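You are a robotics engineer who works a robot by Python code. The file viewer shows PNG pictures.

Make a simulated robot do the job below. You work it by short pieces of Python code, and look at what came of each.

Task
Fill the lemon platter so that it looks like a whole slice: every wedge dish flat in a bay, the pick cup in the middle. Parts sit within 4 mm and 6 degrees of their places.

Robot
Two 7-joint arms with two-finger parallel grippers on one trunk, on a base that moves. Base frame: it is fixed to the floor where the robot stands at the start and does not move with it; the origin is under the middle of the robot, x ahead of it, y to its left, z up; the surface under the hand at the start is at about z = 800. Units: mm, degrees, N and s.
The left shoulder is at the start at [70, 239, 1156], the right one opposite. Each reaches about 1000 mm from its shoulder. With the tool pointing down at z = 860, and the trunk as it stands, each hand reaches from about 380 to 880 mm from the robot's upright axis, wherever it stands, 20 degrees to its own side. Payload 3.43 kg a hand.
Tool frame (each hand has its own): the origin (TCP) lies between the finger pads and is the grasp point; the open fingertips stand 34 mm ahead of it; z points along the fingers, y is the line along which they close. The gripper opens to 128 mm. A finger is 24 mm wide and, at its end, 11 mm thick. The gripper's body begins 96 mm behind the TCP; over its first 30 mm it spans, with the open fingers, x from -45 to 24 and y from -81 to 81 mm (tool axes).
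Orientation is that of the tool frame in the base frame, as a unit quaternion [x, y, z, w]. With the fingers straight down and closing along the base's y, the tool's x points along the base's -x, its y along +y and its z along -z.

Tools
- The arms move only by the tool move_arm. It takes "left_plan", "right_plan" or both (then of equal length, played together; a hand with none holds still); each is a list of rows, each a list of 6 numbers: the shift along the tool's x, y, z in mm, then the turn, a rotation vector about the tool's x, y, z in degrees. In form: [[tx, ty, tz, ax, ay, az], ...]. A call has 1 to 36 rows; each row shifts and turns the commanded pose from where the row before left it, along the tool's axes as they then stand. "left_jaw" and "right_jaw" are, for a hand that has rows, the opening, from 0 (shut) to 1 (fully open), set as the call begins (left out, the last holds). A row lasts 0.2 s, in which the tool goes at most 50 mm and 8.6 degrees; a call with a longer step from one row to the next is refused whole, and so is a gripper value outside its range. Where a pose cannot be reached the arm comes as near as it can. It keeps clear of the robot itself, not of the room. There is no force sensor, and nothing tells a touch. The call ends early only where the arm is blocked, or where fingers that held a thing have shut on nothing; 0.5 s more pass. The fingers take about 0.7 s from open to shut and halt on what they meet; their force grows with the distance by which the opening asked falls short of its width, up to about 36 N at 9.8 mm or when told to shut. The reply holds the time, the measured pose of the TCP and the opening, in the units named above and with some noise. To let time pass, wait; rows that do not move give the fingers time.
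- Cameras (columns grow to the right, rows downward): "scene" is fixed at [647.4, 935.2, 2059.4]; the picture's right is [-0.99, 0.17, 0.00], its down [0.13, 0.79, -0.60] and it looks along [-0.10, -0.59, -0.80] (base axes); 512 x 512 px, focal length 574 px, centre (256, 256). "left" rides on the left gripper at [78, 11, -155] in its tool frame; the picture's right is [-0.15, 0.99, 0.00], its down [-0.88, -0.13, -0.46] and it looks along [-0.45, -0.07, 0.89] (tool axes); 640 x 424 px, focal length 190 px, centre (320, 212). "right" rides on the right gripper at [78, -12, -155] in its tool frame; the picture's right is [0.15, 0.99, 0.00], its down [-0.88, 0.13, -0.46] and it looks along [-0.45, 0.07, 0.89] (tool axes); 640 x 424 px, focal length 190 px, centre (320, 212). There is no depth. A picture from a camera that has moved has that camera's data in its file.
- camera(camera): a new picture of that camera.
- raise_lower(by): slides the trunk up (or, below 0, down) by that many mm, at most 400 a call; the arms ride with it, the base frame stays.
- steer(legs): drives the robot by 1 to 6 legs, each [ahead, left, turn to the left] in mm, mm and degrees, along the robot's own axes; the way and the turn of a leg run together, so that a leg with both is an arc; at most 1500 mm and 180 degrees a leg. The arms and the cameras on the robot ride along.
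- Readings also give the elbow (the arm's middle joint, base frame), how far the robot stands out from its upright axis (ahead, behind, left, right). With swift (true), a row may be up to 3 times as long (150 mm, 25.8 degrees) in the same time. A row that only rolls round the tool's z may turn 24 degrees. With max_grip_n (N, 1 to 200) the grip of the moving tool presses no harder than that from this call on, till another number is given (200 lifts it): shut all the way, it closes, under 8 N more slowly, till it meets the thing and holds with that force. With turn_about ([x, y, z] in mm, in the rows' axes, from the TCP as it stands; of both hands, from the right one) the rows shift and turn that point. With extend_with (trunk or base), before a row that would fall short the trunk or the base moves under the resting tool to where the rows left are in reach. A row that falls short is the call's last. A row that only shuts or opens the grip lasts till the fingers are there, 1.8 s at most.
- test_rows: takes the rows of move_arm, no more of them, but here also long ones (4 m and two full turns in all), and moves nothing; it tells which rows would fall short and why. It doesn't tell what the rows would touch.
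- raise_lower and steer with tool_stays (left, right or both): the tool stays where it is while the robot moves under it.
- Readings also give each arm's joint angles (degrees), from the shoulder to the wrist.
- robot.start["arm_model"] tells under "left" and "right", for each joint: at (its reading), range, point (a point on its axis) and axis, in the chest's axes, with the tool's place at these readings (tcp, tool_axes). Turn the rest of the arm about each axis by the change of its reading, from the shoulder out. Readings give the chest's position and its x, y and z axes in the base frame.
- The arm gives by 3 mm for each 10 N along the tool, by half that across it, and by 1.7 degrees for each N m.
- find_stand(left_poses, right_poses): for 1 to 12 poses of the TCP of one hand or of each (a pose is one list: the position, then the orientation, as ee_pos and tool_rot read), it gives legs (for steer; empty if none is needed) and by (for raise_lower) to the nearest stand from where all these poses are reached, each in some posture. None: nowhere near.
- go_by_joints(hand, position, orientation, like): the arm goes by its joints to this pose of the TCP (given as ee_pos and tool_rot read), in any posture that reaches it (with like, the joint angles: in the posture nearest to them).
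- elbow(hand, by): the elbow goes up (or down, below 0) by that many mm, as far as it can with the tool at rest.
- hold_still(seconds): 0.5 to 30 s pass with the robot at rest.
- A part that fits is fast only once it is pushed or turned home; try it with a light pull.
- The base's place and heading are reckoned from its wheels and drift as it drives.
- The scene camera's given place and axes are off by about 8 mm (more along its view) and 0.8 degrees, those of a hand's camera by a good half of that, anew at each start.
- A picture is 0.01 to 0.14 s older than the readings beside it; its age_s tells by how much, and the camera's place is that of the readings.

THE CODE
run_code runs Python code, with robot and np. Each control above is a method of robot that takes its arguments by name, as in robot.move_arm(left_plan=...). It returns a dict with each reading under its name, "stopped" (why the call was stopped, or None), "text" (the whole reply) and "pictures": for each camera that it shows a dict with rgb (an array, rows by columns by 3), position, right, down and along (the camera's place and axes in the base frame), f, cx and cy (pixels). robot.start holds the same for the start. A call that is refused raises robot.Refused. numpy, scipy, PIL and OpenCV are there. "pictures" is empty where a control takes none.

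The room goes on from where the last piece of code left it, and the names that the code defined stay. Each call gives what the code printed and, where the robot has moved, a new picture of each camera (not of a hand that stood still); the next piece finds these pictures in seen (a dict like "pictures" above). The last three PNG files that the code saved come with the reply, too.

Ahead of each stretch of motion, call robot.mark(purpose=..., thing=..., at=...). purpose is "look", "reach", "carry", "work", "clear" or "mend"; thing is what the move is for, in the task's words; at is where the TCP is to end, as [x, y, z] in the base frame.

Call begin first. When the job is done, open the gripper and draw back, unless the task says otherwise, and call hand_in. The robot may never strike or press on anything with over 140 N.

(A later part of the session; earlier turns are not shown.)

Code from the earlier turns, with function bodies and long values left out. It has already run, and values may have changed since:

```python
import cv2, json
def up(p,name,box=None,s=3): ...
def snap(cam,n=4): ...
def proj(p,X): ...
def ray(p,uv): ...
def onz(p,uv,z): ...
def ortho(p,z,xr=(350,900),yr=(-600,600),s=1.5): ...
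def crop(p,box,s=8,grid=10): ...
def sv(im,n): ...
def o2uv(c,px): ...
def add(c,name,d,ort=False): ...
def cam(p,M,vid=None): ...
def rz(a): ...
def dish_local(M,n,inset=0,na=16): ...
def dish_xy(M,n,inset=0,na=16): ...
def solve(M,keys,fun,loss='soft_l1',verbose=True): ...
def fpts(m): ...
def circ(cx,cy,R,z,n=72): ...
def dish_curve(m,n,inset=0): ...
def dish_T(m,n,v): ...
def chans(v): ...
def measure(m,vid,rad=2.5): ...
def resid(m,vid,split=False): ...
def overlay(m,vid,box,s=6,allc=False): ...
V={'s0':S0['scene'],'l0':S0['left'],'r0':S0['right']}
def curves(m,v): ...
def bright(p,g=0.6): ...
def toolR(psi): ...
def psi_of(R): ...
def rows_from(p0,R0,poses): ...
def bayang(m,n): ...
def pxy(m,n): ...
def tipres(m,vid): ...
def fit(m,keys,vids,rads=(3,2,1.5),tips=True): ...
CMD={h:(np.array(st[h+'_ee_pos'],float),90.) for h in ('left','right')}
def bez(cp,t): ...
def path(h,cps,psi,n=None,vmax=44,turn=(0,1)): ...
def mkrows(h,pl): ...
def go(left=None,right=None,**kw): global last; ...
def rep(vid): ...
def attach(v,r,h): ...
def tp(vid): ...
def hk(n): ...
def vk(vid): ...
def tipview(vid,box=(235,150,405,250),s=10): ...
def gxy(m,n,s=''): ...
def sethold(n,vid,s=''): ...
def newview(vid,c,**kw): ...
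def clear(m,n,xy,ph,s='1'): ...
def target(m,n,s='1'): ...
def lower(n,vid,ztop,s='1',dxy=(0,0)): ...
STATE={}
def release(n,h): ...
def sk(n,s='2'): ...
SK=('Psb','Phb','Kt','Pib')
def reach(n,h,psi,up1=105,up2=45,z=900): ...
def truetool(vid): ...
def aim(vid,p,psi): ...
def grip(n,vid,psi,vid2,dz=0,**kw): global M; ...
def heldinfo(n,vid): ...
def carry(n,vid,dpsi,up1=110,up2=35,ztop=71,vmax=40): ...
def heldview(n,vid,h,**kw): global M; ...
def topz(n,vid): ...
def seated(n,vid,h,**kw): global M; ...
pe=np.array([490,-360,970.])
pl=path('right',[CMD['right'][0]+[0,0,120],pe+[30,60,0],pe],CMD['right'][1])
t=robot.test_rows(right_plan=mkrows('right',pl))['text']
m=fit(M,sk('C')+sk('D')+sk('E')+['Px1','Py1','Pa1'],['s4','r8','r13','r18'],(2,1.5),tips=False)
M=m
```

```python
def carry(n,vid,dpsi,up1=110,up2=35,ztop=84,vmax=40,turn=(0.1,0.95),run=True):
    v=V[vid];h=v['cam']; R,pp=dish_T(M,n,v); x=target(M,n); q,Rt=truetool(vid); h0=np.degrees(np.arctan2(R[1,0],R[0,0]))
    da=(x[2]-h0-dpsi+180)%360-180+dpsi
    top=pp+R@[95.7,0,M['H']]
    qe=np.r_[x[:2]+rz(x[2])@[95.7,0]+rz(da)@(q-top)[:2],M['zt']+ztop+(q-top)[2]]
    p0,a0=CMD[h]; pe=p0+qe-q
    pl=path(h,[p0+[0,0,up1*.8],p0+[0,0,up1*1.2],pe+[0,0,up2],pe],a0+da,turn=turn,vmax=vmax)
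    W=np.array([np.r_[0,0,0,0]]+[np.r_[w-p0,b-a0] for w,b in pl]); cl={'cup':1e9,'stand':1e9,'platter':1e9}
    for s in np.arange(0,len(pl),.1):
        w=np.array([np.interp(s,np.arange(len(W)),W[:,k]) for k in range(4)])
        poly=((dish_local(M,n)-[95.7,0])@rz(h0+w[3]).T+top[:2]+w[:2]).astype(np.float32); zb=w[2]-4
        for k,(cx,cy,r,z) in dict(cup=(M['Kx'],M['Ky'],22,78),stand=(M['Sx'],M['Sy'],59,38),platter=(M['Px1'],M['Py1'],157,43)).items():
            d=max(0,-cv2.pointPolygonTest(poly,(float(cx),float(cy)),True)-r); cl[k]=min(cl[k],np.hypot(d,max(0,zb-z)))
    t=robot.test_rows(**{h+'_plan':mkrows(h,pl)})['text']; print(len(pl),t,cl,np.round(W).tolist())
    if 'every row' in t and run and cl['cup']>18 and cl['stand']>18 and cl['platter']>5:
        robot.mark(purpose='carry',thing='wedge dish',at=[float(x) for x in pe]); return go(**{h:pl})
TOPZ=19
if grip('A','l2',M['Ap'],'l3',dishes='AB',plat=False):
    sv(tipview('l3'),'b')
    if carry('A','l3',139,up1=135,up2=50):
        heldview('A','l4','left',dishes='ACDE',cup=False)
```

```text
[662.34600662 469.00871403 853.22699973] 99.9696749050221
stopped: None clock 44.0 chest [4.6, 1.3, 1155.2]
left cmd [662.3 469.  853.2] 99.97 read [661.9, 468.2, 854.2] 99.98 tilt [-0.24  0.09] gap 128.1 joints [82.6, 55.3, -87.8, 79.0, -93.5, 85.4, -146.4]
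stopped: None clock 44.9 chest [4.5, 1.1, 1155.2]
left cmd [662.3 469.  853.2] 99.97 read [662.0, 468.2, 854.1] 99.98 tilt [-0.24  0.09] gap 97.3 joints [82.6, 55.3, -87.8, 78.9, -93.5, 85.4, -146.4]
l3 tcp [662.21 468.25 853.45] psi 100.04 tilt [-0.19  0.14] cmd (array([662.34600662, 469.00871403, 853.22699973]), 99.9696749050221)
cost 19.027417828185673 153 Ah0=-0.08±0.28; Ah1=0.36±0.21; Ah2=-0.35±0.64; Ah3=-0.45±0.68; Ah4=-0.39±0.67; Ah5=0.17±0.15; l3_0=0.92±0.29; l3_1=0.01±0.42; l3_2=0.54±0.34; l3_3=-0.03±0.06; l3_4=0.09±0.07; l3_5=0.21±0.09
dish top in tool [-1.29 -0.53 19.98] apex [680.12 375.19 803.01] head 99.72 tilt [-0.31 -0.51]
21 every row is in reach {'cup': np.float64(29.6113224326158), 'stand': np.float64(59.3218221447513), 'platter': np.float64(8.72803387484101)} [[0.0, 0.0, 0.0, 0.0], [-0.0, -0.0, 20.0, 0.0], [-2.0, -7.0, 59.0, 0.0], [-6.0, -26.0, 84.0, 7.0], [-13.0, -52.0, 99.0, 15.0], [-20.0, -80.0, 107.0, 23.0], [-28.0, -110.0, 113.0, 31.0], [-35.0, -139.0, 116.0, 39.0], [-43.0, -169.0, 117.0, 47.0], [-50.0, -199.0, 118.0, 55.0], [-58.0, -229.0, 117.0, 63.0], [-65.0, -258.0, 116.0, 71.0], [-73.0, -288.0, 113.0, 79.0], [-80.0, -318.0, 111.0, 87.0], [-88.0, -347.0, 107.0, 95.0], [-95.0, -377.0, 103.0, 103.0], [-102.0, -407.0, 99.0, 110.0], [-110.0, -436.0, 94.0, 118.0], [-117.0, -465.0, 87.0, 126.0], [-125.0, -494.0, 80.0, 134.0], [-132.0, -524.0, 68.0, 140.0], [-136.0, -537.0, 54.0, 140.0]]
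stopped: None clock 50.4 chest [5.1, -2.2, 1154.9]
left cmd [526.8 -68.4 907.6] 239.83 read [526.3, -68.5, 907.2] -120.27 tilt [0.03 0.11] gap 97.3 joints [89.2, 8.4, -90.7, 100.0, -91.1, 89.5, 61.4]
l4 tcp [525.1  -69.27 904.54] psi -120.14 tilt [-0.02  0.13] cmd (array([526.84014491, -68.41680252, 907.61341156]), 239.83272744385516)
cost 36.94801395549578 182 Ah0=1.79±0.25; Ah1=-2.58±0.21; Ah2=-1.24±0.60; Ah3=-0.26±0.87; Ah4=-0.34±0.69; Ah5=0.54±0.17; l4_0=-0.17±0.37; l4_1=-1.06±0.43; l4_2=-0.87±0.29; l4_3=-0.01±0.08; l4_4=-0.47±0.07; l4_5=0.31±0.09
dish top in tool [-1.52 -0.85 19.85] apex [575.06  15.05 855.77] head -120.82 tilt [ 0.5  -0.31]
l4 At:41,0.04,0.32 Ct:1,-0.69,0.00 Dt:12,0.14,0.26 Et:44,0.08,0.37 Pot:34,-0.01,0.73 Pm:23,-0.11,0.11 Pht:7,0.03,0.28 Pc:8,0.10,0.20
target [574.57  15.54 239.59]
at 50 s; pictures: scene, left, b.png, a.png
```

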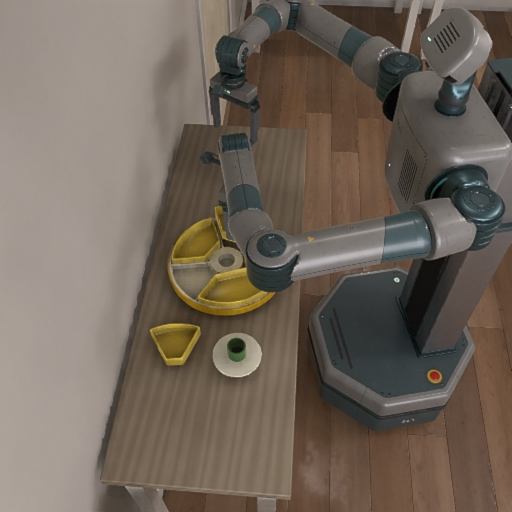

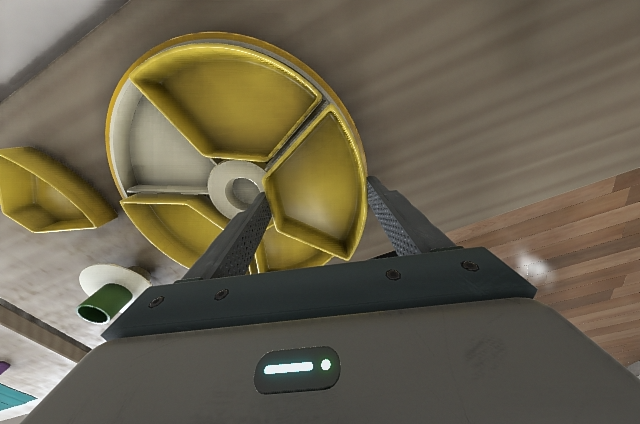

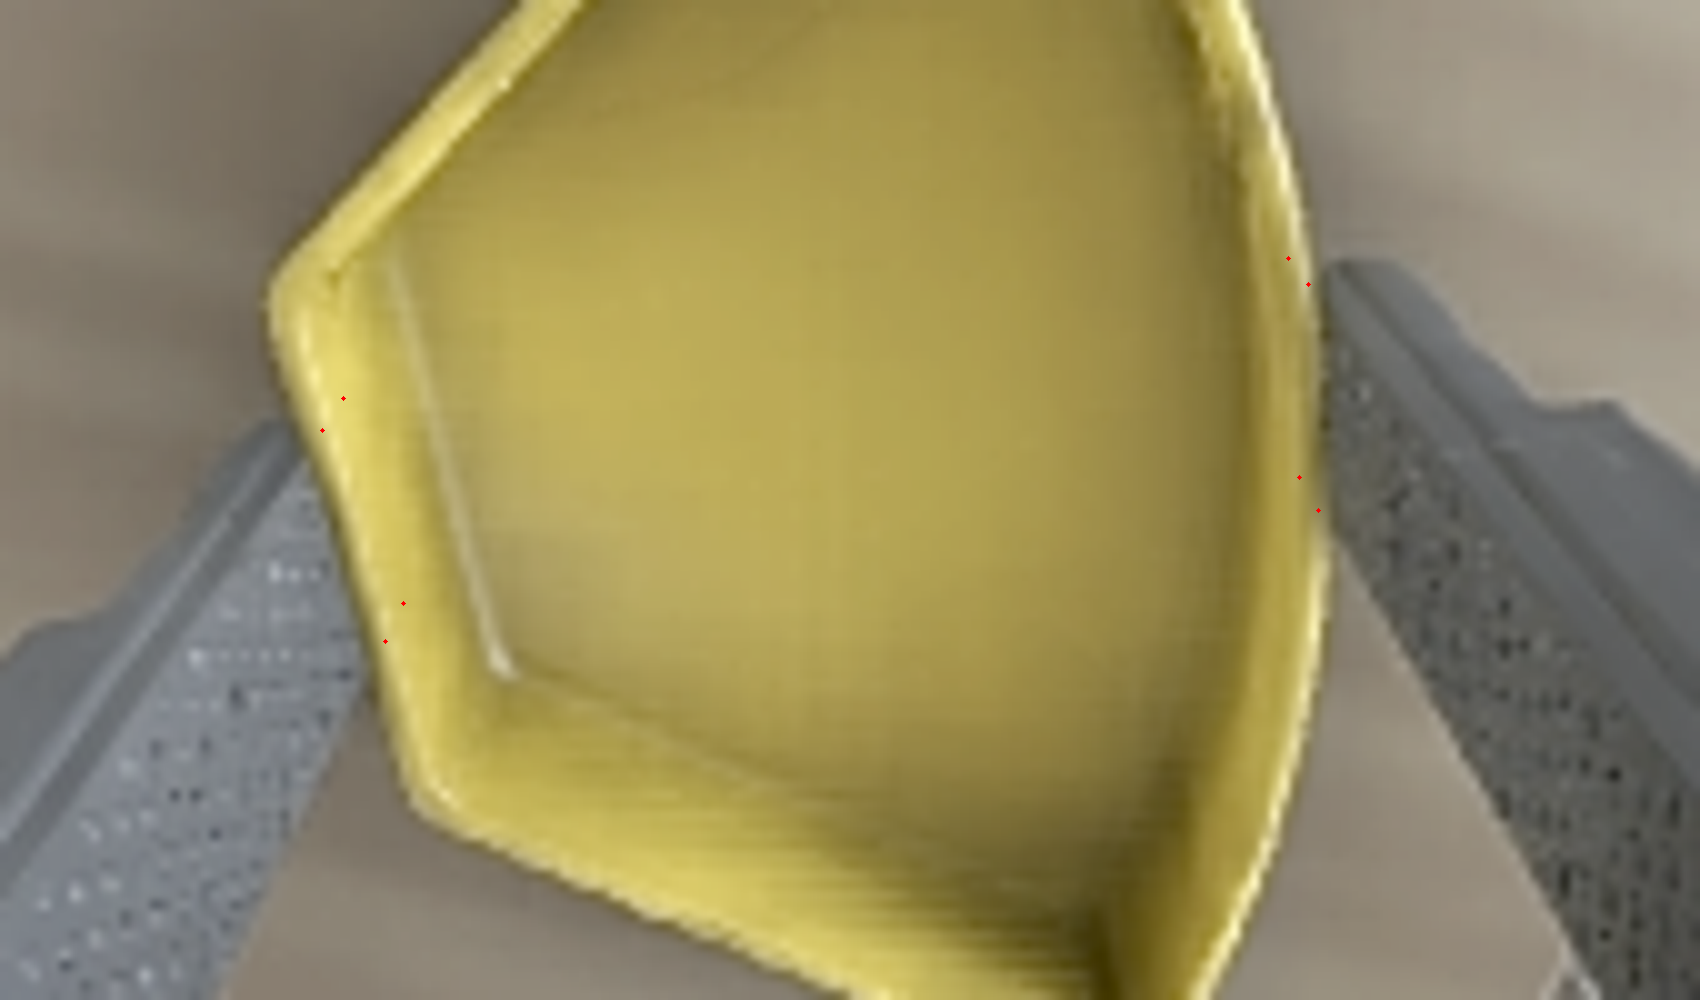

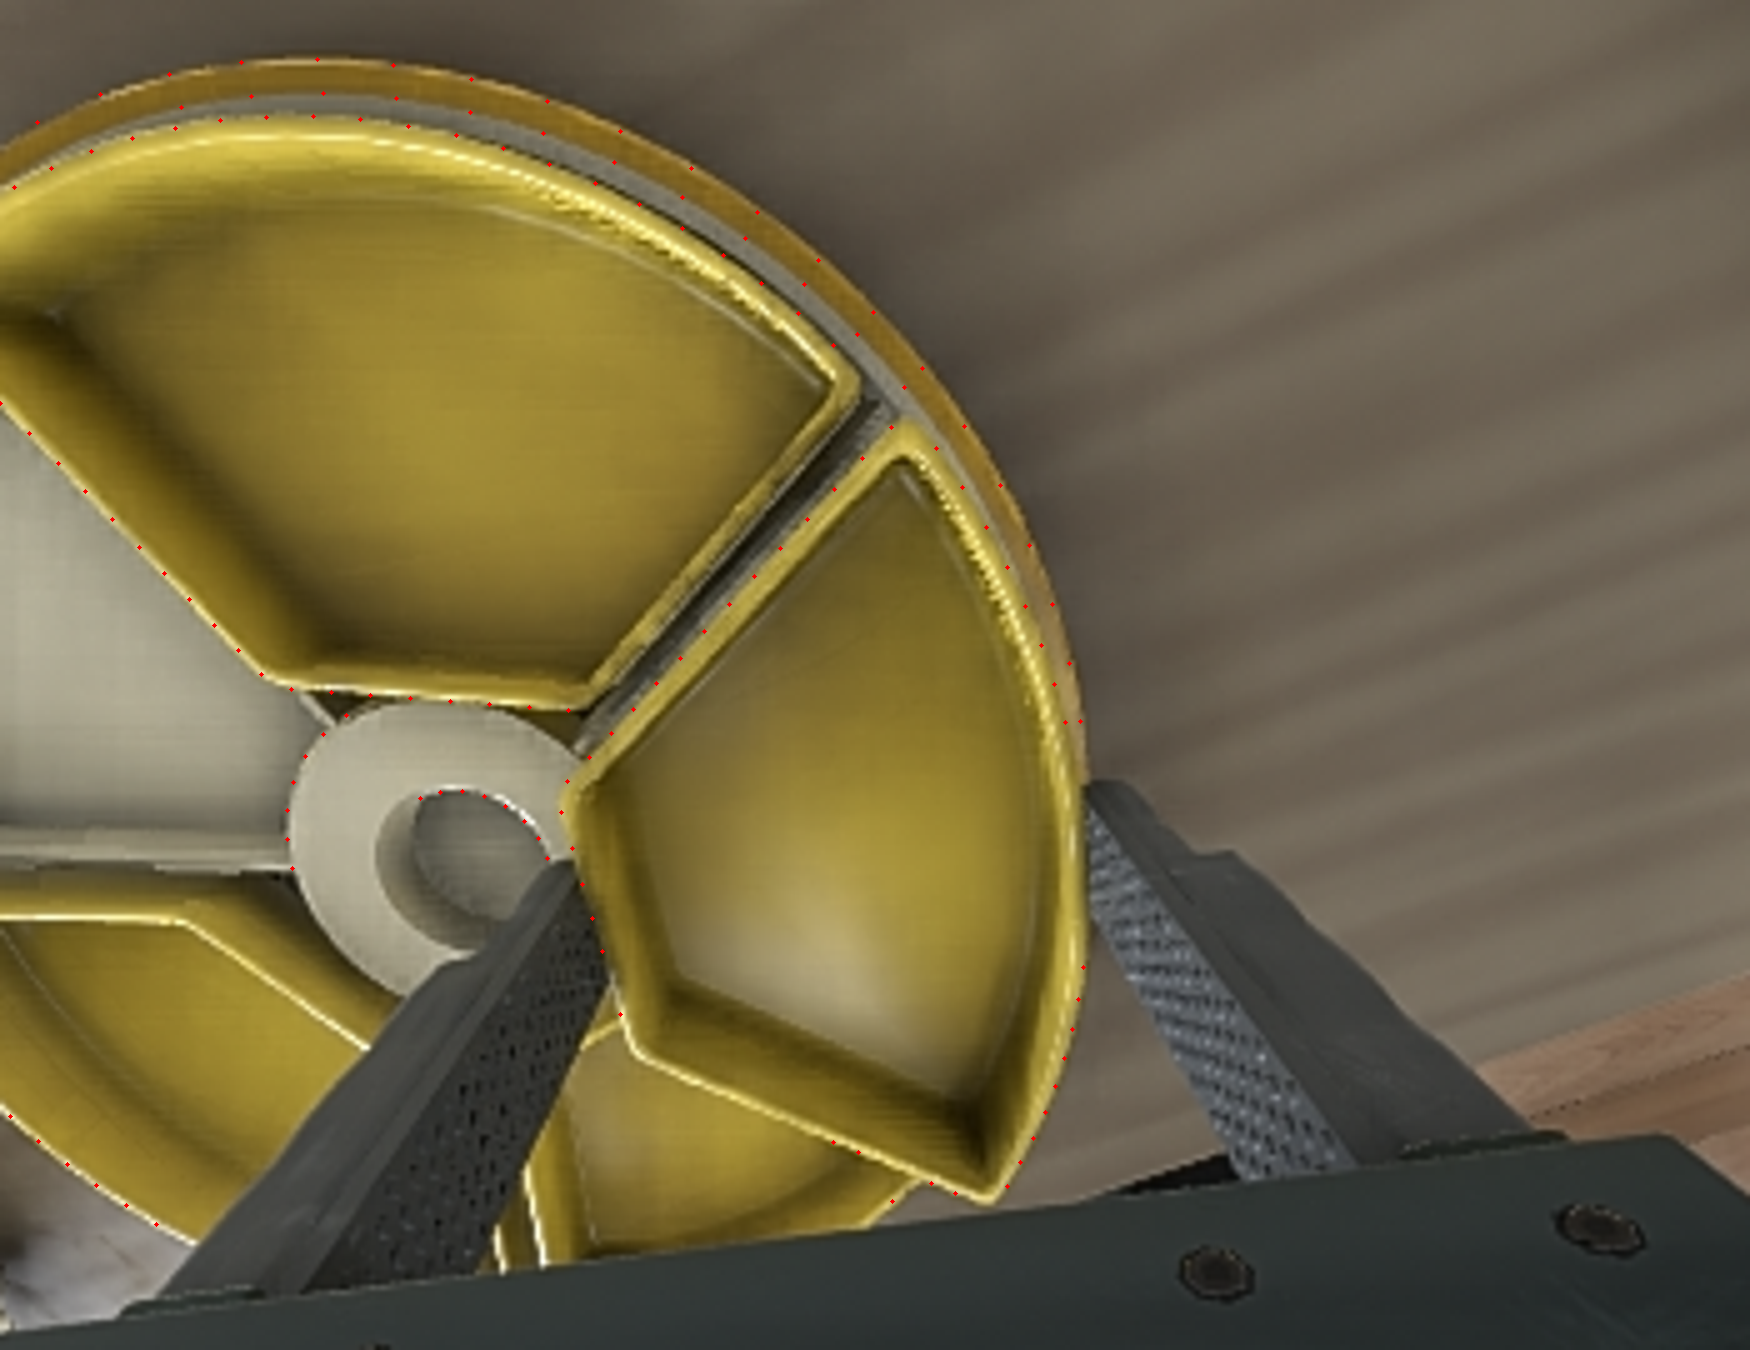

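```python
V['l4']['dishes']='ABCDE'
M=fit(M,hk('A')+vk('l4'),['l4'],(2,1.5),tips=False); heldinfo('A','l4'); rep('l4')
lower('A','l4',43.0)
heldview('A','l5','left',dishes='ABCDE',cup=False); print(topz('A','l5'))
if topz('A','l5')<45.5:
    release('A','left')
    if seated('A','l6','left',dishes='ABCDE',cup=False):
        sv(overlay(M,'l6',(60,0,420,290),5,0),'a')
        for ps in (83.2,263.2):
            poses=[([*CMD['left'][0][:2],930],toolR(CMD['left'][1])),([*gxy(M,'B'),930],toolR(ps)),([*gxy(M,'B'),852],toolR(ps)),([*gxy(M,'B'),930],toolR(ps)),([*pxy(M,'B'),920],toolR(ps+119.5)),([*pxy(M,'B'),865],toolR(ps+119.5))]
            print(ps,robot.test_rows(left_plan=rows_from(CMD['left'][0],toolR(CMD['left'][1]),poses))['text'])
```

```text
cost 62.904448849534674 205 Ah0=2.18±0.23; Ah1=-2.51±0.19; Ah2=-1.51±0.60; Ah3=-0.24±0.88; Ah4=-0.39±0.69; Ah5=0.23±0.16; l4_0=-0.82±0.34; l4_1=-1.15±0.41; l4_2=-1.34±0.28; l4_3=0.03±0.08; l4_4=-0.26±0.07; l4_5=0.07±0.06
dish top in tool [-1.51 -0.83 19.9 ] apex [574.9   15.07 856.07] head -120.51 tilt [ 0.53 -0.35]
l4 At:41,0.04,0.32 Bt:19,0.04,0.96 Bb:4,-0.19,0.18 Ct:1,-0.89,0.00 Dt:12,0.21,0.25 Et:44,-0.11,0.52 Pot:33,0.03,0.83 Pm:24,-0.06,0.12 Pht:7,0.12,0.28 Pc:8,0.13,0.25
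delta [ -0.38   0.5  -38.87] 0.1
stopped: None clock 52.3 chest [5.1, -2.2, 1154.9]
left cmd [526.5 -67.9 868.7] 239.93 read [524.2, -68.8, 867.7] -120.27 tilt [-0.08  0.14] gap 97.3 joints [86.2, 8.3, -92.9, 99.7, -94.4, 87.3, 61.4]
l5 tcp [523.77 -68.58 866.8 ] psi -120.22 tilt [-0.03  0.2 ] cmd (array([526.45563608, -67.91366764, 868.74178953]), np.float64(239.92872048539112))
cost 64.50117422250686 207 Ah0=3.10±0.20; Ah1=-1.77±0.16; Ah2=-0.06±0.63; Ah3=-0.11±0.73; Ah4=-1.30±0.75; Ah5=-0.06±0.16; l5_0=-0.20±0.31; l5_1=-2.44±0.33; l5_2=-0.38±0.24; l5_3=0.04±0.07; l5_4=-0.30±0.07; l5_5=-0.17±0.06
dish top in tool [-1.09 -0.57 19.88] apex [573.44  15.09 817.26] head -120.3 tilt [ 1.26 -1.  ]
l5 At:52,0.04,0.37 Bt:12,0.41,0.27 Bb:2,-0.82,0.00 Dt:10,-0.14,0.30 Et:41,-0.18,0.61 Pot:33,0.06,0.88 Pm:29,-0.12,0.20 Pht:7,0.18,0.29 Pc:9,-0.15,0.50
target [574.57  15.54 239.59]
42.713061233642975
stopped: None clock 52.8 chest [5.0, -2.2, 1154.9]
left cmd [526.5 -67.9 868.7] 239.93 read [524.4, -68.6, 867.7] -120.27 tilt [-0.05  0.25] gap 120.3 joints [86.2, 8.3, -92.9, 99.6, -94.4, 87.4, 61.3]
l6 tcp [523.94 -68.33 866.9 ] psi -120.23 tilt [-0.08  0.26] cmd (array([526.45563608, -67.91366764, 868.74178953]), np.float64(239.92872048539112))
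cost 61.44855515239267 193 A2x=574.45±0.33; A2y=14.57±0.18; A2p=239.31±0.17; A2z=12.98±0.48; l6_0=0.03±0.31; l6_1=-2.13±0.33; l6_2=-0.45±0.24; l6_3=0.09±0.07; l6_4=-0.30±0.07; l6_5=-0.14±0.05
gaps [2.3 2.4 2.2 3.2 1.6 1.2 1.2 3.3]
83.2 every row is in reach
263.2 every row is in reach
at 53 s; pictures: scene, left, a.png
```

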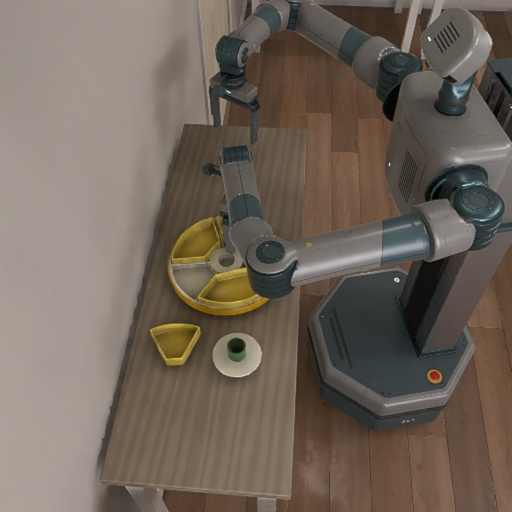

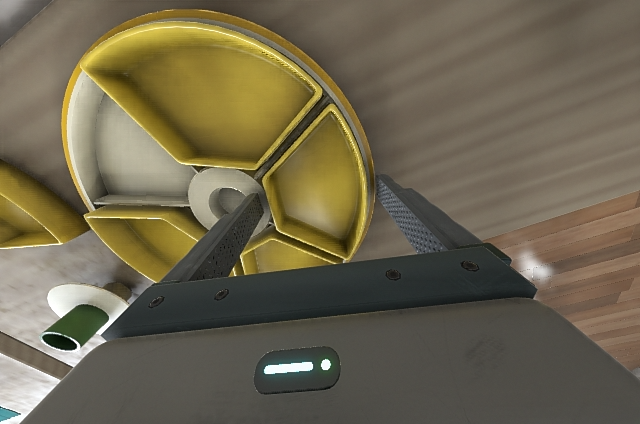

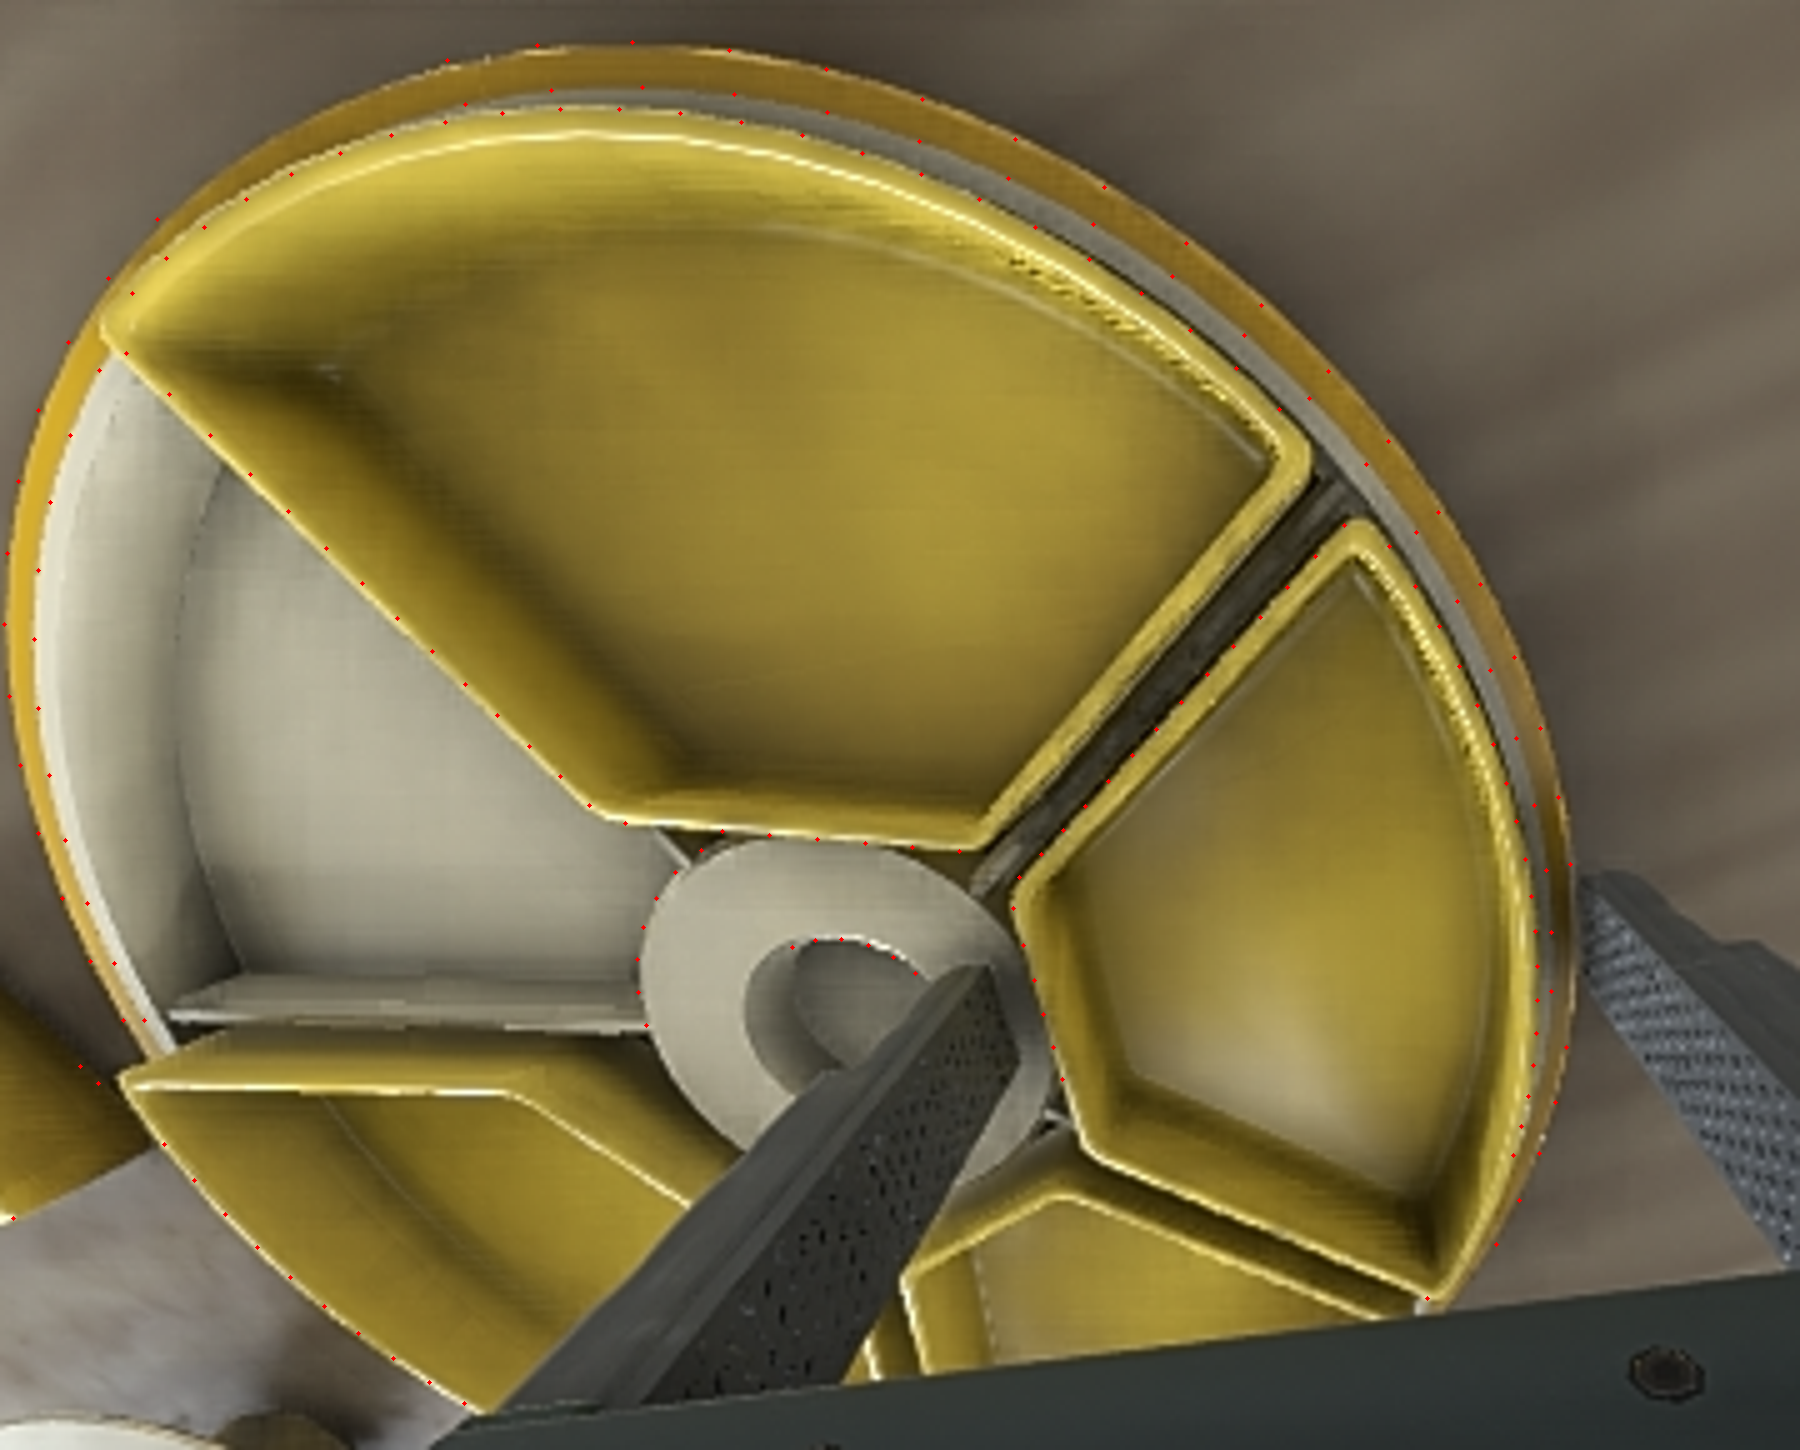

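```python
E1=onz(cam(V['r1'],M,'r1'),[(266,255),(600,254)],M['zt']-4); E2=onz(cam(V['l1'],M,'l1'),[(0,234.5),(155,265)],M['zt']-4); print(E1,E2)
EE=np.vstack([E1,E2])[:,:2]; k=np.polyfit(EE[:,1],EE[:,0],1); print(k)
def wall(xy): xy=np.atleast_2d(xy); return (np.polyval(k,xy[:,1])-xy[:,0])/np.hypot(1,k[0])
def wallcl(pl):
    F=np.array([[-45,81,0],[-45,-81,0],[24,81,0],[24,-81,0],[105,35,0],[105,-15,0],[-60,40,0],[-60,-40,0]])
    return np.array([wall((F@toolR(a).T+p)[:,:2]).min() for p,a in pl]).round()
pe=np.array([*gxy(M,'B'),905]); pl=path('left',[CMD['left'][0]+[0,0,120],pe+[-15,0,45],pe],M['Bp']-180,turn=(0.08,0.9))
print(wallcl(pl),np.round([np.r_[q,b] for q,b in pl]).tolist())
t=robot.test_rows(left_plan=mkrows('left',pl))['text'];print(t)
if 'every row' in t and wallcl(pl).min()>20:
    robot.mark(purpose='reach',thing='wedge dish',at=[float(x) for x in pe]); go(left=pl)
    newview('l7','left',dishes='BCDE',state=dict(STATE),pst='1',skip=SK+('Pit','Pst','Pot'))
    M=fit(M,vk('l7'),['l7'],(4,2,1.5),tips=False); rep('l7')
    sv(overlay(M,'l7',(0,0,560,290),3,0),'a')
```

```text
[[ 628.64764657 -592.983472    799.40200679]
 [ 784.51971962  -18.21381974  799.40200679]] [[771.52839136 -52.11940484 799.40200679]
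 [833.30021395 178.23495586 799.40200679]]
[2.66280323e-01 7.86790924e+02]
[128. 125. 125. 127. 130. 132. 124. 117. 111. 107. 104.  93.  84.  77.
  71.  67.  65.  64.  65.  66.  64.  55.  48.] [[529.0, -64.0, 889.0, 240.0], [536.0, -53.0, 909.0, 234.0], [543.0, -42.0, 919.0, 227.0], [551.0, -29.0, 927.0, 219.0], [559.0, -16.0, 933.0, 211.0], [568.0, -3.0, 938.0, 203.0], [577.0, 11.0, 942.0, 196.0], [586.0, 25.0, 944.0, 188.0], [595.0, 39.0, 946.0, 180.0], [604.0, 53.0, 948.0, 172.0], [613.0, 67.0, 948.0, 165.0], [622.0, 81.0, 949.0, 157.0], [631.0, 95.0, 949.0, 149.0], [641.0, 109.0, 948.0, 141.0], [650.0, 123.0, 947.0, 134.0], [659.0, 137.0, 945.0, 126.0], [668.0, 151.0, 943.0, 118.0], [678.0, 165.0, 941.0, 110.0], [687.0, 178.0, 938.0, 103.0], [697.0, 192.0, 934.0, 95.0], [706.0, 205.0, 930.0, 87.0], [722.0, 226.0, 919.0, 83.0], [733.0, 236.0, 905.0, 83.0]]
every row is in reach
stopped: None clock 58.0 chest [4.4, -1.0, 1152.1]
left cmd [733.2 236.2 905. ] 83.19 read [733.5, 235.5, 905.0] 83.23 tilt [-0.24 -0.1 ] gap 120.3 joints [88.9, 31.2, -89.1, 72.2, -90.9, 90.0, -145.8]
l7 tcp [732.81 236.97 904.29] psi 83.23 tilt [-0.31 -0.  ] cmd (array([733.18401182, 236.20136918, 905.        ]), 83.19221340059016)
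cost 27.699873084245805 168 l7_0=-0.82±0.20; l7_1=0.48±0.31; l7_2=0.14±0.24; l7_3=-0.05±0.07; l7_4=0.14±0.04; l7_5=0.14±0.03
l7 Bt:45,0.01,0.17 Bb:14,0.14,0.10 Dt:20,0.41,0.35 Et:16,-0.09,0.24 Pob:17,0.30,0.15 Pm:13,-0.09,0.23 Pht:9,-0.23,0.26 Pc:10,-0.30,0.22 Kb:9,0.11,0.61 St:9,-0.16,0.12
at 58 s; pictures: scene, left, a.png
```

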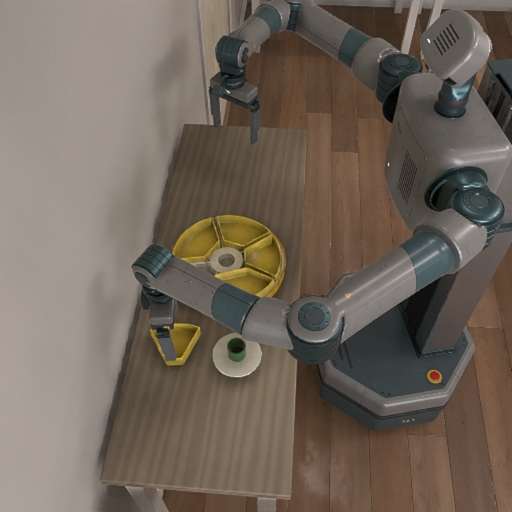

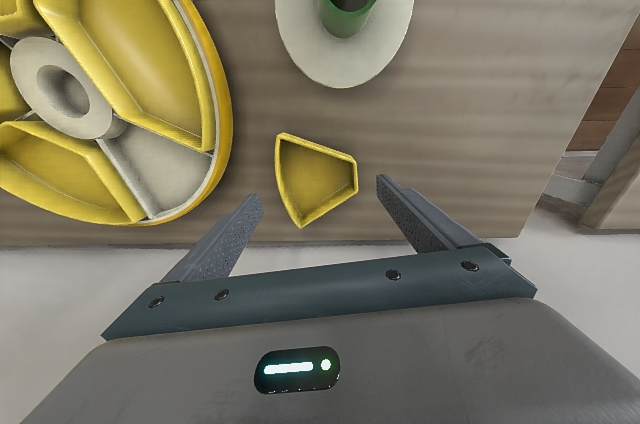

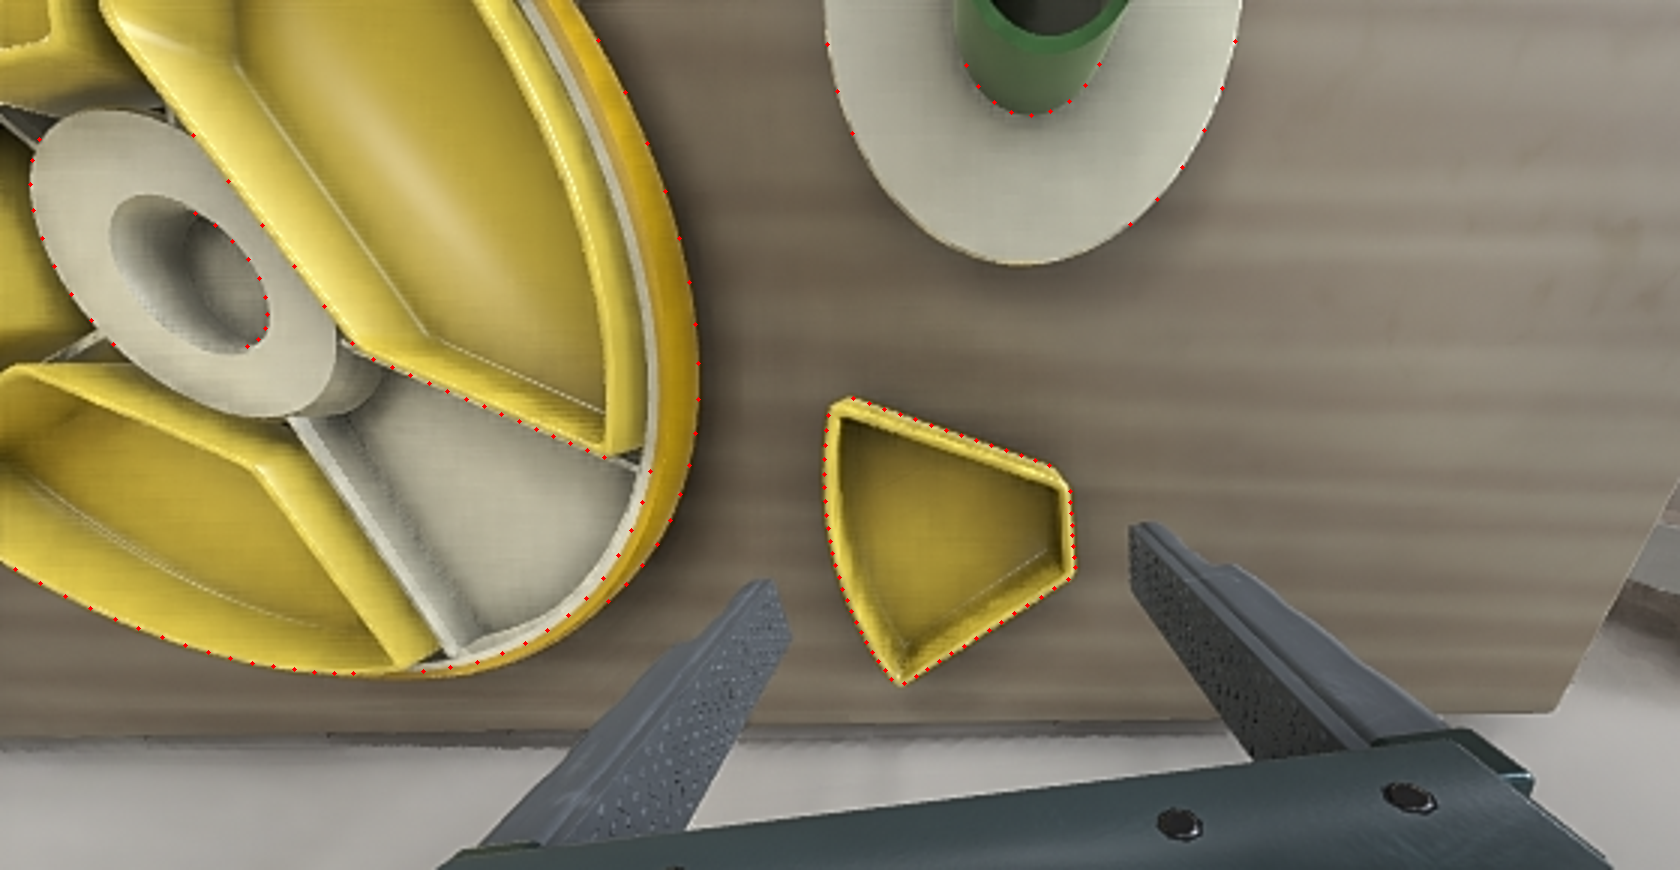

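```python
if grip('B','l7',M['Bp']-180,'l8',dishes='BDE',cup=False):
    if carry('B','l8',119.5,up1=70,up2=15,turn=(0.12,0.97)):
        heldview('B','l9','left',dishes='ABCDE',cup=False)
```

```text
[733.07535185 235.97802108 852.21712893] 83.2223450775652
stopped: None clock 59.3 chest [4.6, -0.9, 1152.1]
left cmd [733.1 236.  852.2] 83.22 read [733.5, 236.4, 852.3] 83.35 tilt [-0.11  0.01] gap 120.3 joints [84.8, 30.7, -90.1, 71.2, -93.3, 85.9, -146.1]
stopped: None clock 60.2 chest [4.6, -0.9, 1152.1]
left cmd [733.1 236.  852.2] 83.22 read [733.4, 236.9, 852.2] 83.23 tilt [-0.23  0.01] gap 97.2 joints [84.8, 30.8, -90.2, 71.2, -93.3, 85.9, -146.2]
l8 tcp [733.5  236.89 851.83] psi 83.15 tilt [-0.2   0.04] cmd (array([733.07535185, 235.97802108, 852.21712893]), 83.2223450775652)
cost 22.855867030240887 133 Bh0=-1.39±0.38; Bh1=0.44±0.30; Bh2=-0.03±0.60; Bh3=-0.53±0.83; Bh4=-0.32±1.06; Bh5=0.18±0.25; l8_0=-0.94±0.25; l8_1=0.61±0.35; l8_2=0.99±0.49; l8_3=-0.03±0.09; l8_4=0.19±0.10; l8_5=0.26±0.08
dish top in tool [-0.14  0.5  18.57] apex [746.43 332.09 804.32] head -96.98 tilt [-0.38 -0.49]
17 every row is in reach {'cup': np.float64(90.50349566641559), 'stand': np.float64(56.25548096739415), 'platter': np.float64(8.288003895474311)} [[0.0, 0.0, 0.0, 0.0], [-0.0, -1.0, 20.0, 0.0], [-2.0, -5.0, 39.0, 6.0], [-5.0, -13.0, 49.0, 14.0], [-9.0, -24.0, 57.0, 22.0], [-14.0, -36.0, 61.0, 30.0], [-18.0, -48.0, 65.0, 38.0], [-23.0, -61.0, 67.0, 46.0], [-28.0, -73.0, 68.0, 54.0], [-33.0, -86.0, 69.0, 62.0], [-38.0, -99.0, 69.0, 70.0], [-43.0, -111.0, 69.0, 78.0], [-48.0, -124.0, 68.0, 85.0], [-53.0, -137.0, 67.0, 93.0], [-57.0, -149.0, 65.0, 101.0], [-62.0, -162.0, 63.0, 109.0], [-67.0, -174.0, 60.0, 117.0], [-70.0, -183.0, 55.0, 120.0]]
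stopped: None clock 64.1 chest [5.3, -2.1, 1154.6]
left cmd [662.6  52.7 906.9] 202.95 read [663.3, 51.8, 905.0] -157.25 tilt [-0.54  0.22] gap 97.2 joints [88.0, 18.3, -88.3, 83.2, -92.0, 91.0, -2.4]
l9 tcp [661.76  50.4  904.05] psi -157.21 tilt [-0.4   0.16] cmd (array([662.58573153,  52.74167309, 906.94502807]), 202.95197691811916)
cost 25.50604180134821 181 Bh0=-0.31±0.32; Bh1=-2.09±0.19; Bh2=0.15±0.50; Bh3=0.16±0.91; Bh4=-1.09±1.03; Bh5=0.31±0.25; l9_0=-1.30±0.38; l9_1=0.57±0.30; l9_2=-0.18±0.26; l9_3=-0.10±0.07; l9_4=-0.26±0.08; l9_5=-0.11±0.07
dish top in tool [ 0.46 -0.05 19.89] apex [575.02  15.36 855.68] head 22.52 tilt [ 0.72 -1.41]
l9 At:23,-0.01,0.28 Bt:32,-0.01,0.33 Bb:14,-0.05,0.13 Ct:17,-0.15,0.26 Dt:4,0.51,0.29 Et:37,0.01,0.23 Pot:11,-0.18,0.17 Pm:11,0.02,0.07 Pht:3,0.53,0.49 Pc:11,0.24,0.47 Pst:6,0.24,0.46
target [575.09  15.89  22.74]
at 64 s; pictures: scene, left, a.png
```

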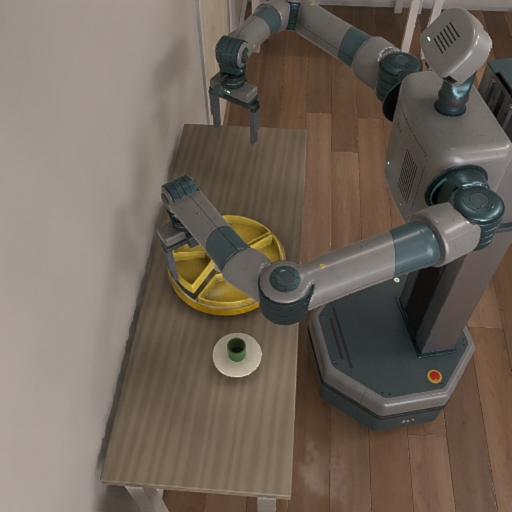

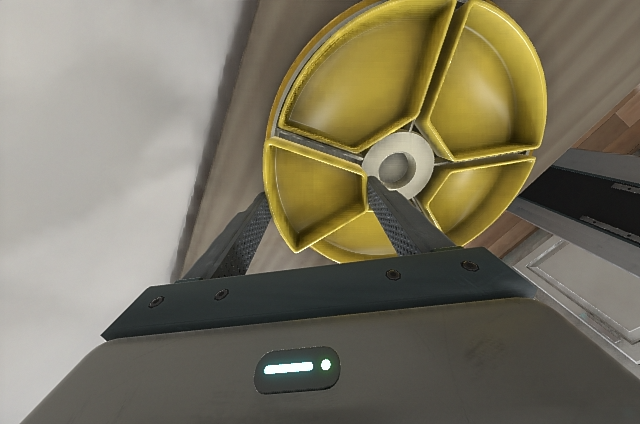

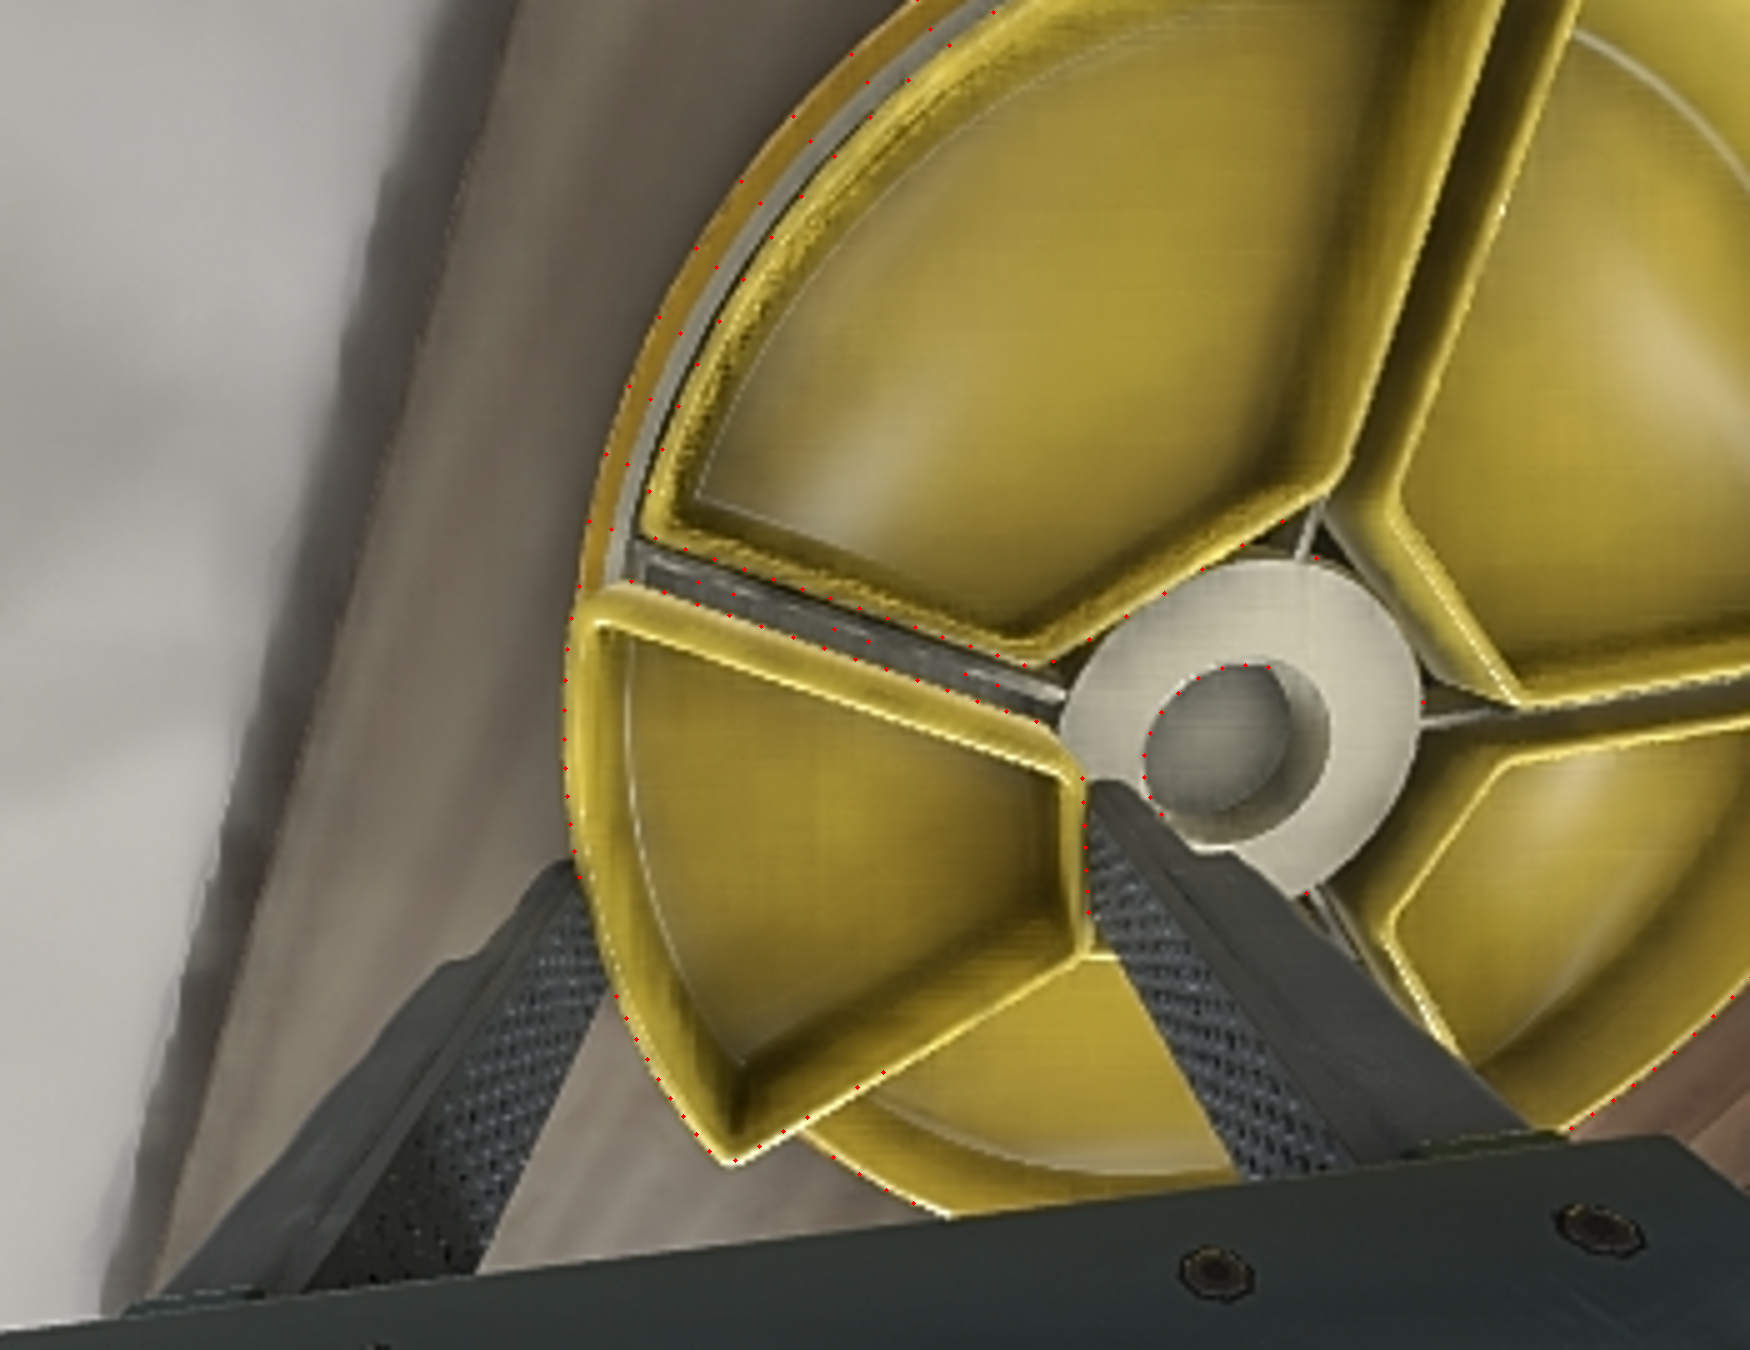

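```python
lower('B','l9',43.0)
heldview('B','l10','left',dishes='ABCDE',cup=False); print(topz('B','l10'))
if topz('B','l10')<45.5:
    release('B','left')
    print(seated('B','l11','left',dishes='ABCDE',cup=False))
    sv(overlay(M,'l11',(220,0,620,290),4,0),'a')
sv(crop(V['l9'],(355,125,445,205),14,5),'b')
sv(crop(V['l1'],(85,70,195,155),12,5),'c')
```

```text
delta [ -0.33   1.39 -38.31] 0.23
stopped: None clock 66.0 chest [5.2, -2.1, 1154.6]
left cmd [662.3  54.1 868.6] 203.18 read [661.9, 53.6, 868.4] -157.0 tilt [0.13 0.19] gap 97.2 joints [85.2, 18.6, -89.7, 83.6, -94.8, 88.2, -1.9]
l10 tcp [661.56  53.79 867.94] psi -156.96 tilt [0.17 0.15] cmd (array([662.25594055,  54.13047316, 868.63527211]), np.float64(203.18071625030353))
cost 28.93005526588245 159 Bh0=-3.60±0.25; Bh1=-2.79±0.21; Bh2=4.64±0.49; Bh3=-0.25±0.84; Bh4=1.20±1.10; Bh5=0.34±0.28; l10_0=-0.15±0.31; l10_1=-1.59±0.24; l10_2=-0.41±0.24; l10_3=-0.02±0.07; l10_4=-0.35±0.07; l10_5=-0.08±0.07
dish top in tool [-5.39 -1.99 23.5 ] apex [574.96  20.99 814.91] head 22.75 tilt [-0.35  0.86]
l10 At:19,-0.08,0.22 Bt:33,0.05,0.50 Bb:14,0.03,0.16 Ct:12,-0.07,0.28 Dt:1,0.25,0.00 Et:32,0.00,0.27 Pot:13,0.09,0.28 Pm:11,0.07,0.14 Pht:2,0.32,0.02 Pc:10,0.12,0.32
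target [575.09  15.89  22.74]
40.74298330031752
stopped: None clock 66.5 chest [5.0, -1.9, 1154.6]
left cmd [662.3  54.1 868.6] 203.18 read [662.0, 53.4, 867.6] -157.0 tilt [-0.38  0.25] gap 120.3 joints [85.1, 18.4, -89.7, 82.9, -94.4, 88.4, -2.5]
l11 tcp [661.74  53.84 867.77] psi -156.96 tilt [-0.39  0.24] cmd (array([662.25594055,  54.13047316, 868.63527211]), np.float64(203.18071625030353))
cost 26.435610607403795 134 B2x=574.26±0.25; B2y=16.79±0.70; B2p=21.93±0.39; B2z=13.61±0.52; l11_0=-0.30±0.32; l11_1=-1.63±0.24; l11_2=0.38±0.24; l11_3=-0.05±0.07; l11_4=-0.40±0.07; l11_5=-0.06±0.07
gaps [1.7 0.5 1.1 2.6 2.8 2.3 1.8 1.9]
True
at 67 s; pictures: scene, left, a.png, b.png, c.png
```

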